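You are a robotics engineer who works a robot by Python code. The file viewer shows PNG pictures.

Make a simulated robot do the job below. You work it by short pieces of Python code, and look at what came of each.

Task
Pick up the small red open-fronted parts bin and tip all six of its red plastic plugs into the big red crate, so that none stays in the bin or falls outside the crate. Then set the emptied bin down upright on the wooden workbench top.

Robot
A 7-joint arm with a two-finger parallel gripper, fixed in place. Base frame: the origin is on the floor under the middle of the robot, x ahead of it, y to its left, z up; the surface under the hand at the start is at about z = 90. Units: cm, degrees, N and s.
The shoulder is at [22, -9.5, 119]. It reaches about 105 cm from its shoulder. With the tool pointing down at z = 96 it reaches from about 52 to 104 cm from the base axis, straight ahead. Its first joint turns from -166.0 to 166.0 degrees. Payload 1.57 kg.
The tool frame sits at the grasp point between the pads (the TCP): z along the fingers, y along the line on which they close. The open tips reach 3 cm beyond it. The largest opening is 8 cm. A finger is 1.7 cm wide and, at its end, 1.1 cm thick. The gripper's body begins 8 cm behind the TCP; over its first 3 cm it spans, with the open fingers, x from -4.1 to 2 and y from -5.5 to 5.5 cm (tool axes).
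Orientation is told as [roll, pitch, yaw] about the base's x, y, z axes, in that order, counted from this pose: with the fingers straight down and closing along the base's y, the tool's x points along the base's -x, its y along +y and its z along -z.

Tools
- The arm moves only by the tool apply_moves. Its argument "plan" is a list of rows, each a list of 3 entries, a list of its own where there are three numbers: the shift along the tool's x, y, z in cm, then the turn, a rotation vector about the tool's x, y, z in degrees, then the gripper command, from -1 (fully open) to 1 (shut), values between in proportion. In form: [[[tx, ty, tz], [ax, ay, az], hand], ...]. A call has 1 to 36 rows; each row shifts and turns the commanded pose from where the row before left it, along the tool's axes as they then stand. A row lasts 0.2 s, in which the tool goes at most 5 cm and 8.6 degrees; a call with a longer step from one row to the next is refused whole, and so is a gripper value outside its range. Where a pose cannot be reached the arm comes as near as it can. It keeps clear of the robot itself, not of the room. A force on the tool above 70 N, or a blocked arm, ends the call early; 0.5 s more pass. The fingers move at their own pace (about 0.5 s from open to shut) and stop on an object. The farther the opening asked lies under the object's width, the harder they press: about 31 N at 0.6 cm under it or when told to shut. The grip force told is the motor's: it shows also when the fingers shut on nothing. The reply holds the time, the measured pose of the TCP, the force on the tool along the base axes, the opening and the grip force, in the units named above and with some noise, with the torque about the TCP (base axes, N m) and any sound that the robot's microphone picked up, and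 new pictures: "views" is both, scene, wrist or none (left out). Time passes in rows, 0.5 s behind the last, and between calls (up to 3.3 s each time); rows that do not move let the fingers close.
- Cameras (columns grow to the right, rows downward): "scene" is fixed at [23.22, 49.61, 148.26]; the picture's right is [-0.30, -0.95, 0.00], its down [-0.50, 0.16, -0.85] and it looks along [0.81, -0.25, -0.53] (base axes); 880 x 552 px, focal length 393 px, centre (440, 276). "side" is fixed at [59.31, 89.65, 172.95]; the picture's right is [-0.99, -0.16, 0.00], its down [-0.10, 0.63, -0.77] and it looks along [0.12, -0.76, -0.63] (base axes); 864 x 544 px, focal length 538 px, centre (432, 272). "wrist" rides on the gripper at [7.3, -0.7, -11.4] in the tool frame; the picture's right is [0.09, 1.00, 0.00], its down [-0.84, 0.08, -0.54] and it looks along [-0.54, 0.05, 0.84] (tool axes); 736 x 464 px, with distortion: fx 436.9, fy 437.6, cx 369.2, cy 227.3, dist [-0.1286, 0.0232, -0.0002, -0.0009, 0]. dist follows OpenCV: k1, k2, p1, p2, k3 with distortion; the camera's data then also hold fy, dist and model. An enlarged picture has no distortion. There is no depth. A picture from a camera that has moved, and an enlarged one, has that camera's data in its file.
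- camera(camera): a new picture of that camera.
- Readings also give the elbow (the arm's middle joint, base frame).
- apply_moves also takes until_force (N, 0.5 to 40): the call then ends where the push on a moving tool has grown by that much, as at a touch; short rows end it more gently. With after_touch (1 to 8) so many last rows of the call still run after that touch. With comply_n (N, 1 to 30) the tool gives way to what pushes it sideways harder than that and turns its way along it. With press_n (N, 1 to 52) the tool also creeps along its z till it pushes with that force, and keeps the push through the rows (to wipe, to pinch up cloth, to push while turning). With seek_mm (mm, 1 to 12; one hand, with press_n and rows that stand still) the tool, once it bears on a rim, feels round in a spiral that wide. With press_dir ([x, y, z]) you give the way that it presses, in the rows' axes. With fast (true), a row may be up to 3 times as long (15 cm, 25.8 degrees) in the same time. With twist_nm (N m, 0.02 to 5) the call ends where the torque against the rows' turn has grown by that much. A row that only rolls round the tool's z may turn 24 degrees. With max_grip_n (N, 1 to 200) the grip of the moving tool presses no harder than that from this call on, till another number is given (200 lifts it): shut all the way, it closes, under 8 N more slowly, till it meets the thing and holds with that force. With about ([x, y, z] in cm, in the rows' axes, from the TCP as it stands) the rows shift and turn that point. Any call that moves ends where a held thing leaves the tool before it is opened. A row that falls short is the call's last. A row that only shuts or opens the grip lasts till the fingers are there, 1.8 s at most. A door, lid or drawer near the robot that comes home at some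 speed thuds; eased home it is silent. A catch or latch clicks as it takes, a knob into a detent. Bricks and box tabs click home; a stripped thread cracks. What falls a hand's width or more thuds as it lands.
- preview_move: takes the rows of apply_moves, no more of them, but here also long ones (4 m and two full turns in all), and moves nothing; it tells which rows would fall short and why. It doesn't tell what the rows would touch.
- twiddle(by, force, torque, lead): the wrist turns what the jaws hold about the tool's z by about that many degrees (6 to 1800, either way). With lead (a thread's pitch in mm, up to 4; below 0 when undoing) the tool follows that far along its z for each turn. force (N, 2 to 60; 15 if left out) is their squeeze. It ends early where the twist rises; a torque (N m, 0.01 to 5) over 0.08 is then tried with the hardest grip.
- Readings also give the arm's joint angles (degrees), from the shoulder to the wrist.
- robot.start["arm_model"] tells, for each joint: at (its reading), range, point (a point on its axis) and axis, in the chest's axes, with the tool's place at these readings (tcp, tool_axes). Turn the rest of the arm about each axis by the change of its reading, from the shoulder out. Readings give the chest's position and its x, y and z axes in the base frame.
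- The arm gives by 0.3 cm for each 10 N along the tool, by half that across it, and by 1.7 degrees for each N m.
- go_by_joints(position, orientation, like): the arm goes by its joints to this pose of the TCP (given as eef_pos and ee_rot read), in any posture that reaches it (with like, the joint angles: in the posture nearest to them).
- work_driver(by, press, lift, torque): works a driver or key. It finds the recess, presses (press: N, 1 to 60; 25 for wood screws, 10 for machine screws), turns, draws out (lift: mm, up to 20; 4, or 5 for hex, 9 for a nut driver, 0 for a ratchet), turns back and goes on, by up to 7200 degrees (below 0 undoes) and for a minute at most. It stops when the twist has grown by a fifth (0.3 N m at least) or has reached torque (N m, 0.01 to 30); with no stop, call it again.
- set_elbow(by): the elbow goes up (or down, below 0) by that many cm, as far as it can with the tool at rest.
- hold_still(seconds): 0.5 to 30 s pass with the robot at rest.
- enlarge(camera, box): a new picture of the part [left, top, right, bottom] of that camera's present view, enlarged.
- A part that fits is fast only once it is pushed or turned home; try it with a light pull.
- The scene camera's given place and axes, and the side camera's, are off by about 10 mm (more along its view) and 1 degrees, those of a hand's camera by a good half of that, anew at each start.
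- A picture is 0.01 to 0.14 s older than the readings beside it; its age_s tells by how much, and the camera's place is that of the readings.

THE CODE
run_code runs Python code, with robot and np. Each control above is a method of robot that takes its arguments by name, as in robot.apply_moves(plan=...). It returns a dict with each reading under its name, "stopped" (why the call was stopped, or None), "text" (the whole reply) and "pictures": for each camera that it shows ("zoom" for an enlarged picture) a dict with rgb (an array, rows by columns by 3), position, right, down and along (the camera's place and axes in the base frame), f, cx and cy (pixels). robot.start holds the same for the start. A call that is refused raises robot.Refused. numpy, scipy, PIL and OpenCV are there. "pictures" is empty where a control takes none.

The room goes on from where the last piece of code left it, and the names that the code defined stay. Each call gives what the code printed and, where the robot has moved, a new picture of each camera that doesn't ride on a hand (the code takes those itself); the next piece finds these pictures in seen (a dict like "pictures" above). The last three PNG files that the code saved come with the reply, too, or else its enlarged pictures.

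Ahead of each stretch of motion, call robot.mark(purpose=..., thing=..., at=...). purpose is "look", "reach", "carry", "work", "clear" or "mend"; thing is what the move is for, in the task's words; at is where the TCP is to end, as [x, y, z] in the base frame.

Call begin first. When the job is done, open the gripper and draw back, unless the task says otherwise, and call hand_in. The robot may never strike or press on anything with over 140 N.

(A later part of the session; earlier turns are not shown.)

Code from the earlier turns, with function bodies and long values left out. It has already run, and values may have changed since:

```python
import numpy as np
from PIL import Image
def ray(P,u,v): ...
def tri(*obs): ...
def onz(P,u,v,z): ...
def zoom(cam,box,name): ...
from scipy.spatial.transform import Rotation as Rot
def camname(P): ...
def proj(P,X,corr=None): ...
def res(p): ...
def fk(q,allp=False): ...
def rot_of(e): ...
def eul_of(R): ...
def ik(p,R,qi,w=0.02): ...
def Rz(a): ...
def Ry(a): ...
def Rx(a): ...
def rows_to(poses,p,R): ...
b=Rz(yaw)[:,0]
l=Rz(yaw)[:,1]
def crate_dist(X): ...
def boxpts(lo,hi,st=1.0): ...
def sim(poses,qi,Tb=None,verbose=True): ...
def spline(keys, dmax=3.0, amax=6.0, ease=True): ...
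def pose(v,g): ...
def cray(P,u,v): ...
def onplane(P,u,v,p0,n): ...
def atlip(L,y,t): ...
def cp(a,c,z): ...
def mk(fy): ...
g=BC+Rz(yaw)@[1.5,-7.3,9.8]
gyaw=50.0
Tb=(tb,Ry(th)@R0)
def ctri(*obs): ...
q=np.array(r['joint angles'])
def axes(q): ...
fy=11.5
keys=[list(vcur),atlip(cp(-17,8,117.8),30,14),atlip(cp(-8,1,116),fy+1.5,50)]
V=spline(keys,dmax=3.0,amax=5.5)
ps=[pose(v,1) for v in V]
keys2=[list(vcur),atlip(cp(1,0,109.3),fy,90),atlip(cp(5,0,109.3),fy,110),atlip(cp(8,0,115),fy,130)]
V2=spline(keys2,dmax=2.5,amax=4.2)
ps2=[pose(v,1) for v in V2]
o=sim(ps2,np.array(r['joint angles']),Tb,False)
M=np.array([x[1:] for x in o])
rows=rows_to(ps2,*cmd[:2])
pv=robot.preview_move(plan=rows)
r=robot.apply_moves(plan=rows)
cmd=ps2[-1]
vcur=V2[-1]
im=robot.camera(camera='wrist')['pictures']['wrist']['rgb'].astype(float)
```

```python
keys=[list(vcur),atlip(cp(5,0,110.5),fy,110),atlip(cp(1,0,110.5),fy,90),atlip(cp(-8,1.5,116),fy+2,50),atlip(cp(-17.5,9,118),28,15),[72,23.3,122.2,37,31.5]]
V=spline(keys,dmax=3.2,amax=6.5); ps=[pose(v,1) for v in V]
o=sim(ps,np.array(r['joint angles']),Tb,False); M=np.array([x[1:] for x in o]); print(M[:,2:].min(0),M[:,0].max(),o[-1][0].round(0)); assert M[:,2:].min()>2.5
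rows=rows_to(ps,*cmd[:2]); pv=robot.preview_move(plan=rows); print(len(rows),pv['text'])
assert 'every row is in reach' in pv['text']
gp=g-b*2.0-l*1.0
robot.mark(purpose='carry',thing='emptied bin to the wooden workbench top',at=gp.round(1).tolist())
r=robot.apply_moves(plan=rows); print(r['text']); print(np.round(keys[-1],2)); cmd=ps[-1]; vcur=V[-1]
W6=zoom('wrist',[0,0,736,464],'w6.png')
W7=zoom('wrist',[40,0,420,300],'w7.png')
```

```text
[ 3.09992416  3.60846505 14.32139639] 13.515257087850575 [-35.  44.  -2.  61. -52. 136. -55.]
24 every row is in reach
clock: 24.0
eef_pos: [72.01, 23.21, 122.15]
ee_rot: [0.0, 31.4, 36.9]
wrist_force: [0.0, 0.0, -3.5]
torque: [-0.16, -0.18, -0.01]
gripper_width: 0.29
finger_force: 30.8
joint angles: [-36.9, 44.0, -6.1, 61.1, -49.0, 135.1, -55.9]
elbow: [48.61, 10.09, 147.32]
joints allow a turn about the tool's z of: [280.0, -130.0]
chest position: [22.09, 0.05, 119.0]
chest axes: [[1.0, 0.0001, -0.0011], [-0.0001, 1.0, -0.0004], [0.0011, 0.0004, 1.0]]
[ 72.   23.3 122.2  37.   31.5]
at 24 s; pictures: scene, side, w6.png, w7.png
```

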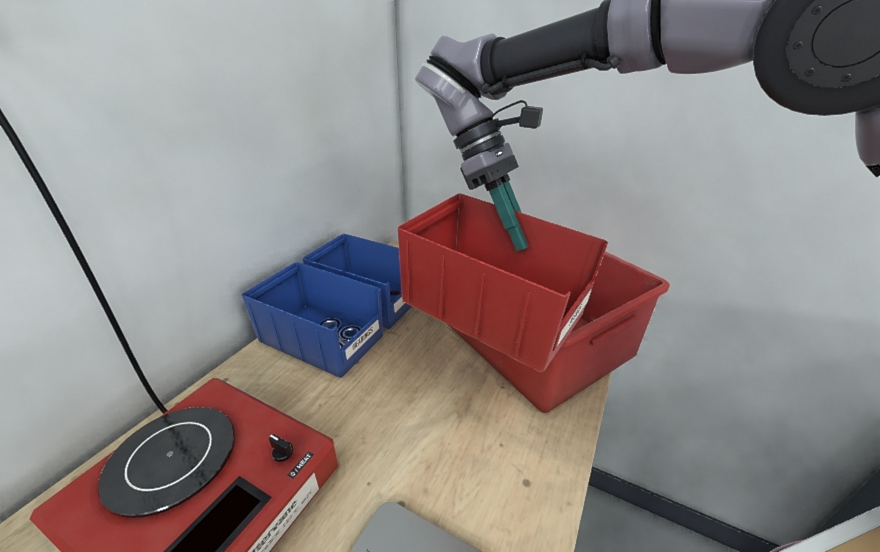

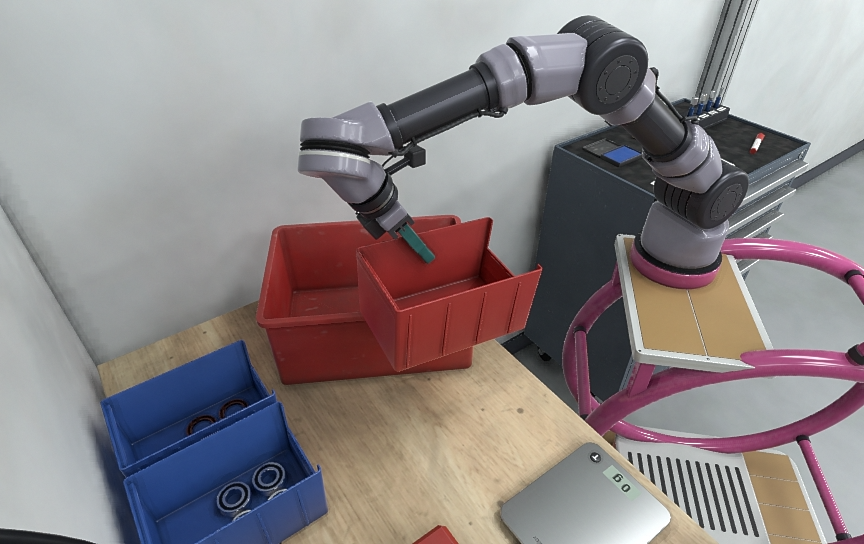

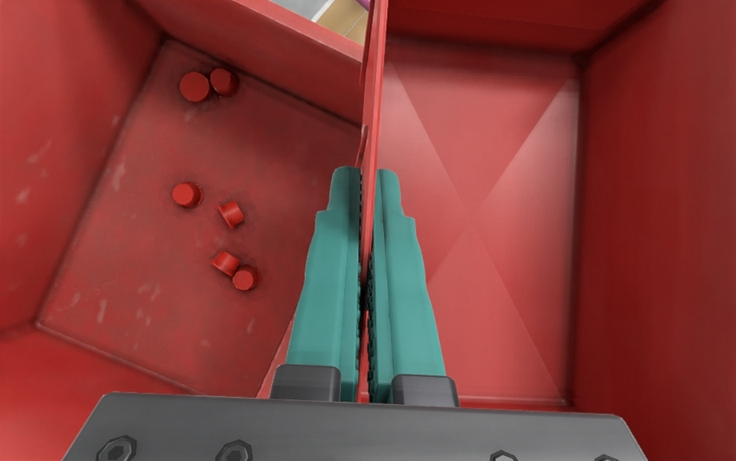

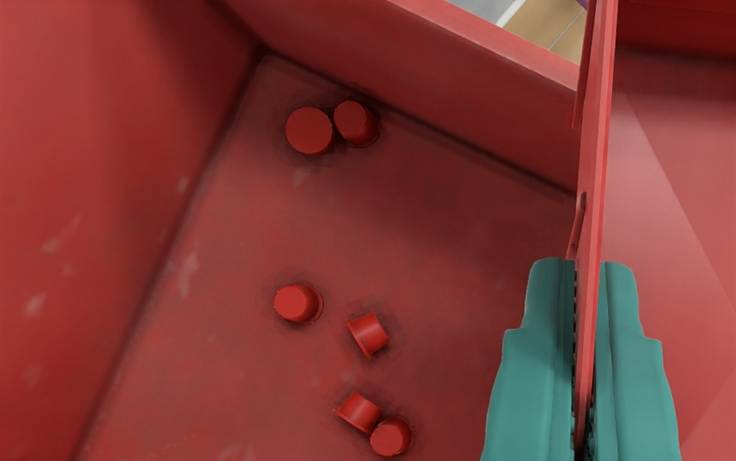

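```python
gp=g-b*1.8-l*0.7; gp[2]=99.78
keys=[list(vcur),list(gp+[0,0,20.5]-b*3.0-l*1.5)+[47,33.5],list(gp+[0,0,9]-b*.4)+[gyaw,35.3],list(gp+[0,0,3])+[gyaw,35.4],list(gp)+[gyaw,35.4]]
V=spline(keys,dmax=3.0,amax=6,ease=([.35,.7],[.75,.5,.3,.15,.08])); ps=[pose(v,1) for v in V]
ps=[(p,Rot.from_rotvec(b*np.radians(1.5*min(1,(i+1)/8))).as_matrix()@R,c) for i,(p,R,c) in enumerate(ps)]
o=sim(ps,np.array(r['joint angles']),Tb,False); M=np.array([x[1:] for x in o]); print(M[:,2].round(1)); assert M[:,2:].min()>2.5
rows=rows_to(ps,*cmd[:2]); pv=robot.preview_move(plan=rows); print(len(rows),pv['text'])
assert 'every row is in reach' in pv['text']
robot.mark(purpose='carry',thing='emptied bin to the wooden workbench top',at=gp.round(1).tolist())
r=robot.apply_moves(plan=rows); print(r['text']); print(gp,eul_of(ps[-1][1])); cmd=ps[-1]; vcur=V[-1]
Z18=zoom('scene',[310,310,570,552],'z18.png')
Z19=zoom('side',[360,320,620,544],'z19.png')
```

```text
[3.5 3.5 3.3 3.7 3.9 4.1 4.3 4.4 4.5 4.5 4.5 4.5 4.5 4.5 4.5]
15 every row is in reach
clock: 28.0
eef_pos: [66.98, 34.15, 100.01]
ee_rot: [1.9, 35.5, 51.3]
wrist_force: [0.3, 0.0, -4.5]
torque: [-0.14, -0.23, -0.01]
gripper_width: 0.29
finger_force: 31.3
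joint angles: [-44.7, 63.1, 0.2, 58.3, -40.2, 115.3, -43.5]
elbow: [50.8, 19.09, 135.13]
joints allow a turn about the tool's z of: [280.0, -140.0]
chest position: [22.09, 0.08, 119.0]
chest axes: [[1.0, 0.0, -0.0011], [0.0, 1.0, -0.0007], [0.0011, 0.0007, 1.0]]
[67.01643445 34.34720326 99.78      ] [ 1.83943486 35.36773001 51.06518855]
at 28 s; pictures: scene, side, z18.png, z19.png
```

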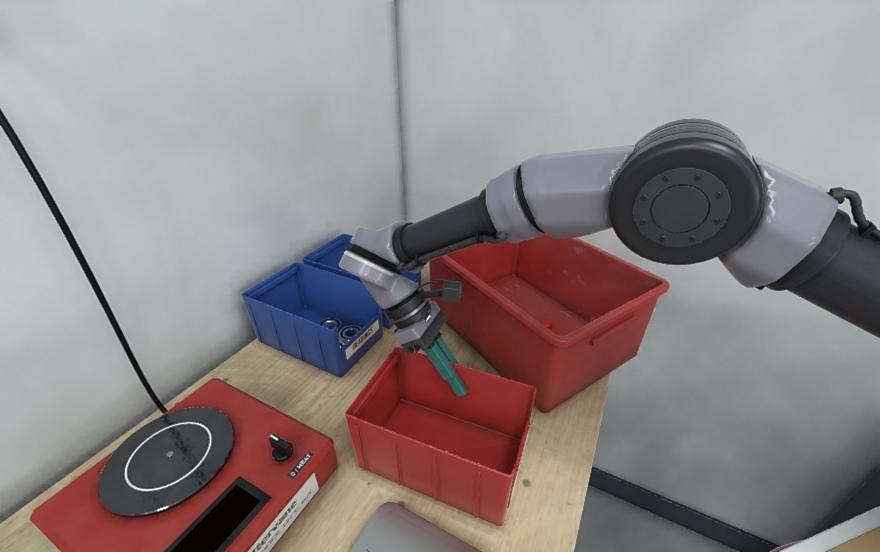

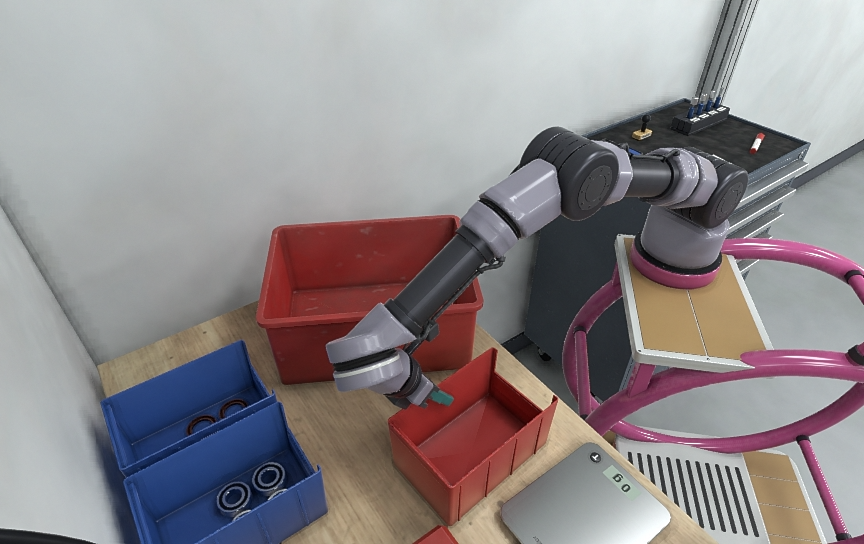

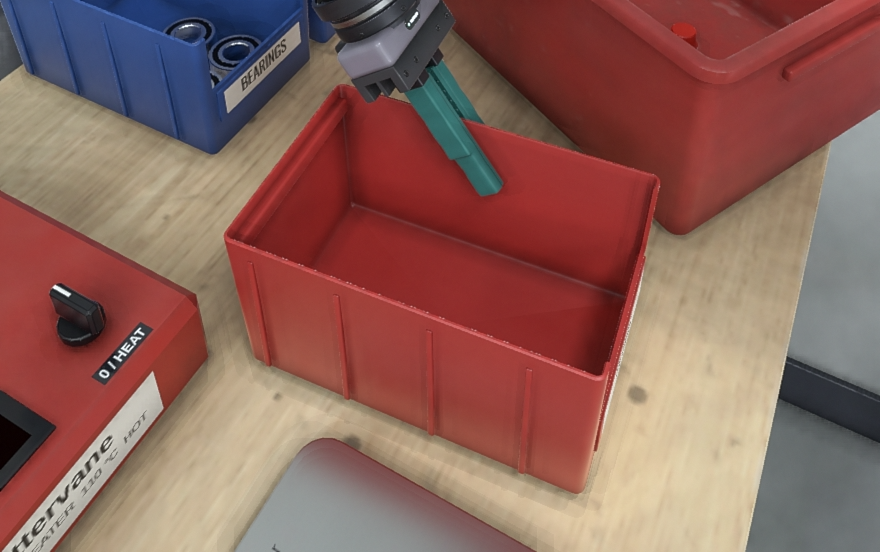

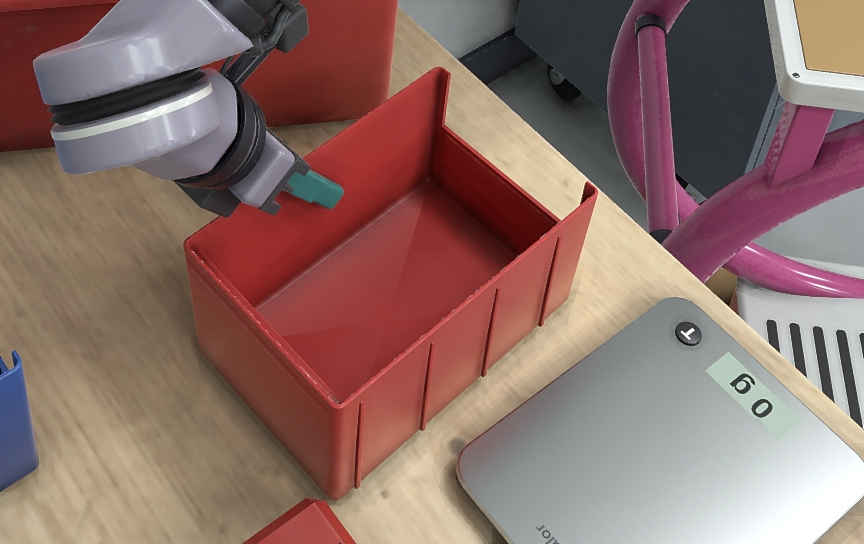

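```python
R=cmd[1]; rows=[[(R.T@[0,0,-.15]).round(4).tolist(),[0,0,0],1]]*3
r=robot.apply_moves(plan=rows,until_force=3); print(r['text'])
```

```text
clock: 29.0
eef_pos: [66.96, 34.26, 99.87]
ee_rot: [2.1, 35.3, 51.2]
wrist_force: [0.1, 0.3, -2.3]
torque: [-0.08, -0.27, 0.05]
gripper_width: 0.29
finger_force: 31.3
joint angles: [-44.7, 63.2, 0.3, 58.1, -40.2, 115.3, -43.5]
elbow: [51.02, 19.1, 135.1]
joints allow a turn about the tool's z of: [280.0, -140.0]
chest position: [22.09, 0.08, 119.0]
chest axes: [[1.0, 0.0, -0.0011], [0.0, 1.0, -0.0007], [0.0011, 0.0007, 1.0]]
stopped in row 3: the force on the tool changed by as much as was asked; the commanded pose now lies on the row's line, as far along as the tool got
at 29 s; pictures: scene, side
```

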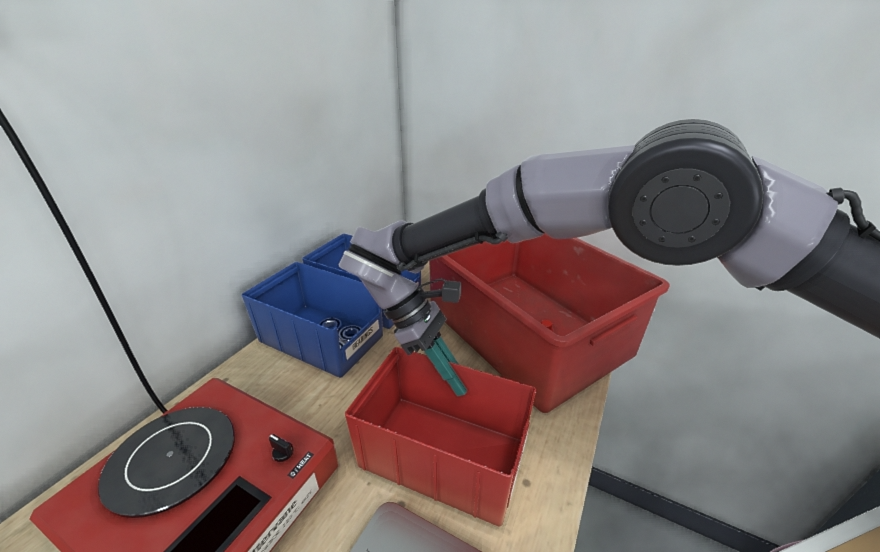

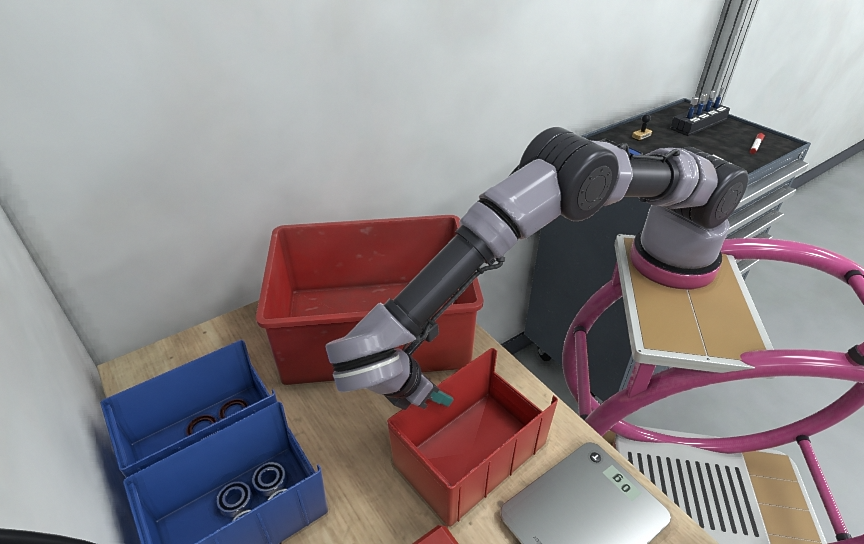

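```python
p0=np.array(r['eef_pos']); Rc=cmd[1]
keys=[list(p0)+[gyaw,35.4],list(p0+[0,0,8]-b*.5)+[gyaw,35],list(p0+[0,0,22]-b*6+l*2)+[gyaw-3,22]]
V=spline(keys,dmax=3.2,amax=6); ps=[pose(v,-1) for v in V]
ps=[(p0,Rc,-1)]+[(p,Rot.from_rotvec(b*np.radians(1.5*max(0,1-(i+1)/8))).as_matrix()@R,c) for i,(p,R,c) in enumerate(ps)]
o=sim(ps,np.array(r['joint angles']),None,False); M=np.array([x[1:] for x in o]); print(M[:,3:].min(0)); assert M[:,3:].min()>3
rows=rows_to(ps,p0,Rc); rows[0]=[[0,0,0],[0,0,0],-1]; pv=robot.preview_move(plan=rows); print(len(rows),pv['text'])
assert 'every row is in reach' in pv['text']
robot.mark(purpose='clear',thing='emptied bin',at=np.round(keys[-1][:3],1).tolist())
r=robot.apply_moves(plan=rows); print(r['text'])
W8=zoom('wrist',[0,0,736,464],'w8.png')
Z20=zoom('scene',[310,310,570,552],'z20.png')
Z21=zoom('side',[230,200,620,544],'z21.png')
```

```text
[ 8.59197895 21.12648873]
11 every row is in reach
clock: 32.9
eef_pos: [61.63, 31.08, 121.98]
ee_rot: [0.2, 22.1, 46.8]
wrist_force: [0.1, -0.5, -0.8]
torque: [0.0, 0.0, 0.0]
gripper_width: 8.02
finger_force: 0.1
joint angles: [-45.6, 33.8, 0.2, 77.0, -36.5, 111.2, -37.2]
elbow: [41.2, 10.25, 152.84]
joints allow a turn about the tool's z of: [290.0, -150.0]
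chest position: [22.07, 0.05, 119.0]
chest axes: [[1.0, 0.0, -0.0009], [0.0, 1.0, -0.0004], [0.0009, 0.0004, 1.0]]
at 33 s; pictures: scene, side, w8.png, z20.png, z21.png
```

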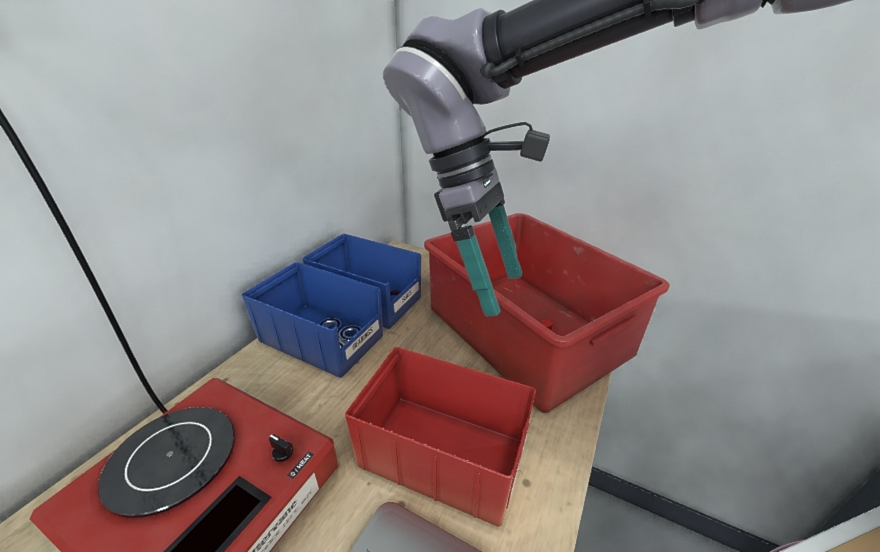

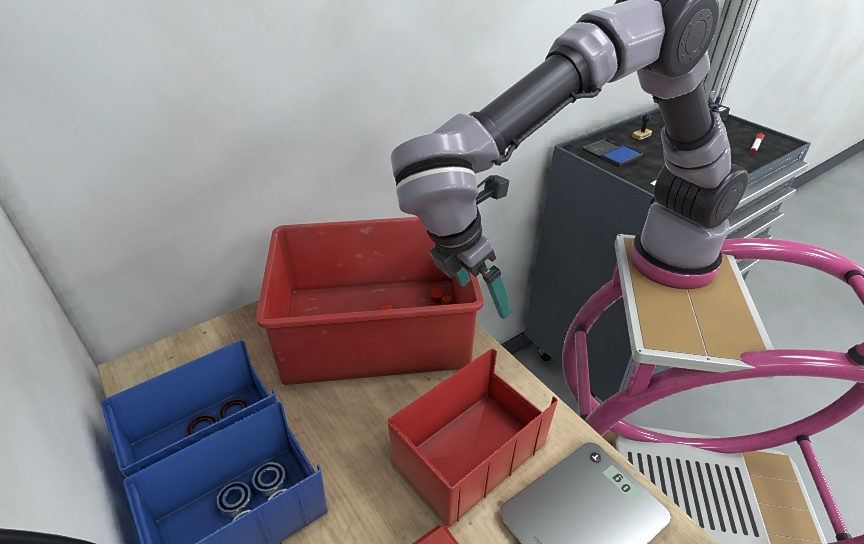

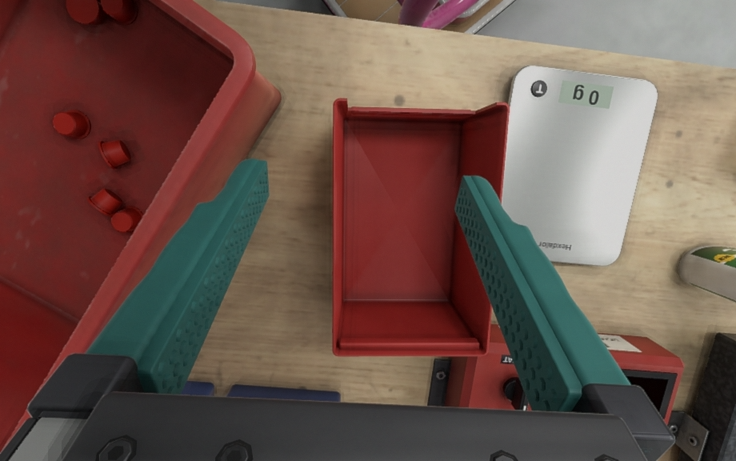

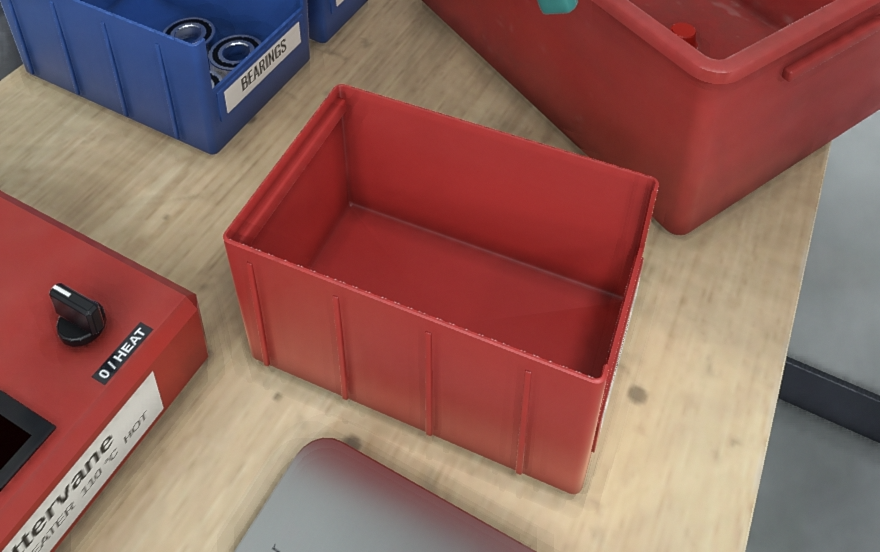

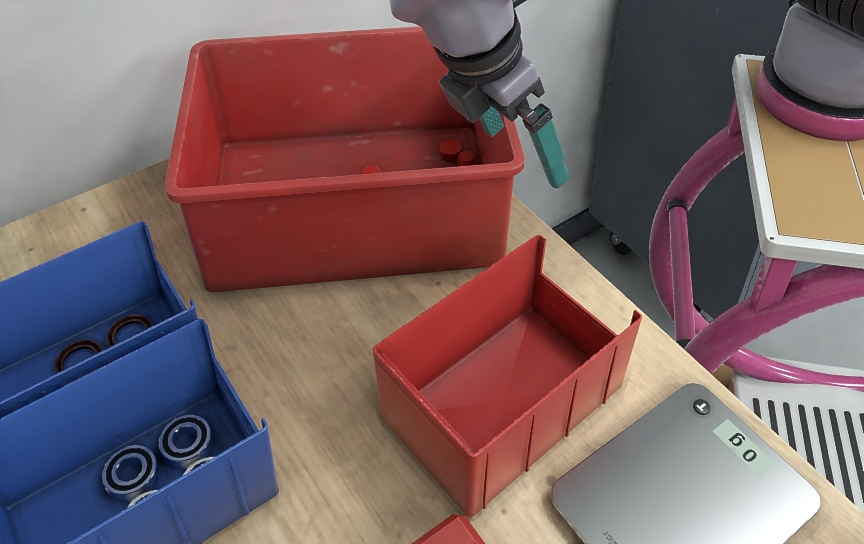

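Request:
hand_in()

```text
Handed in.
```

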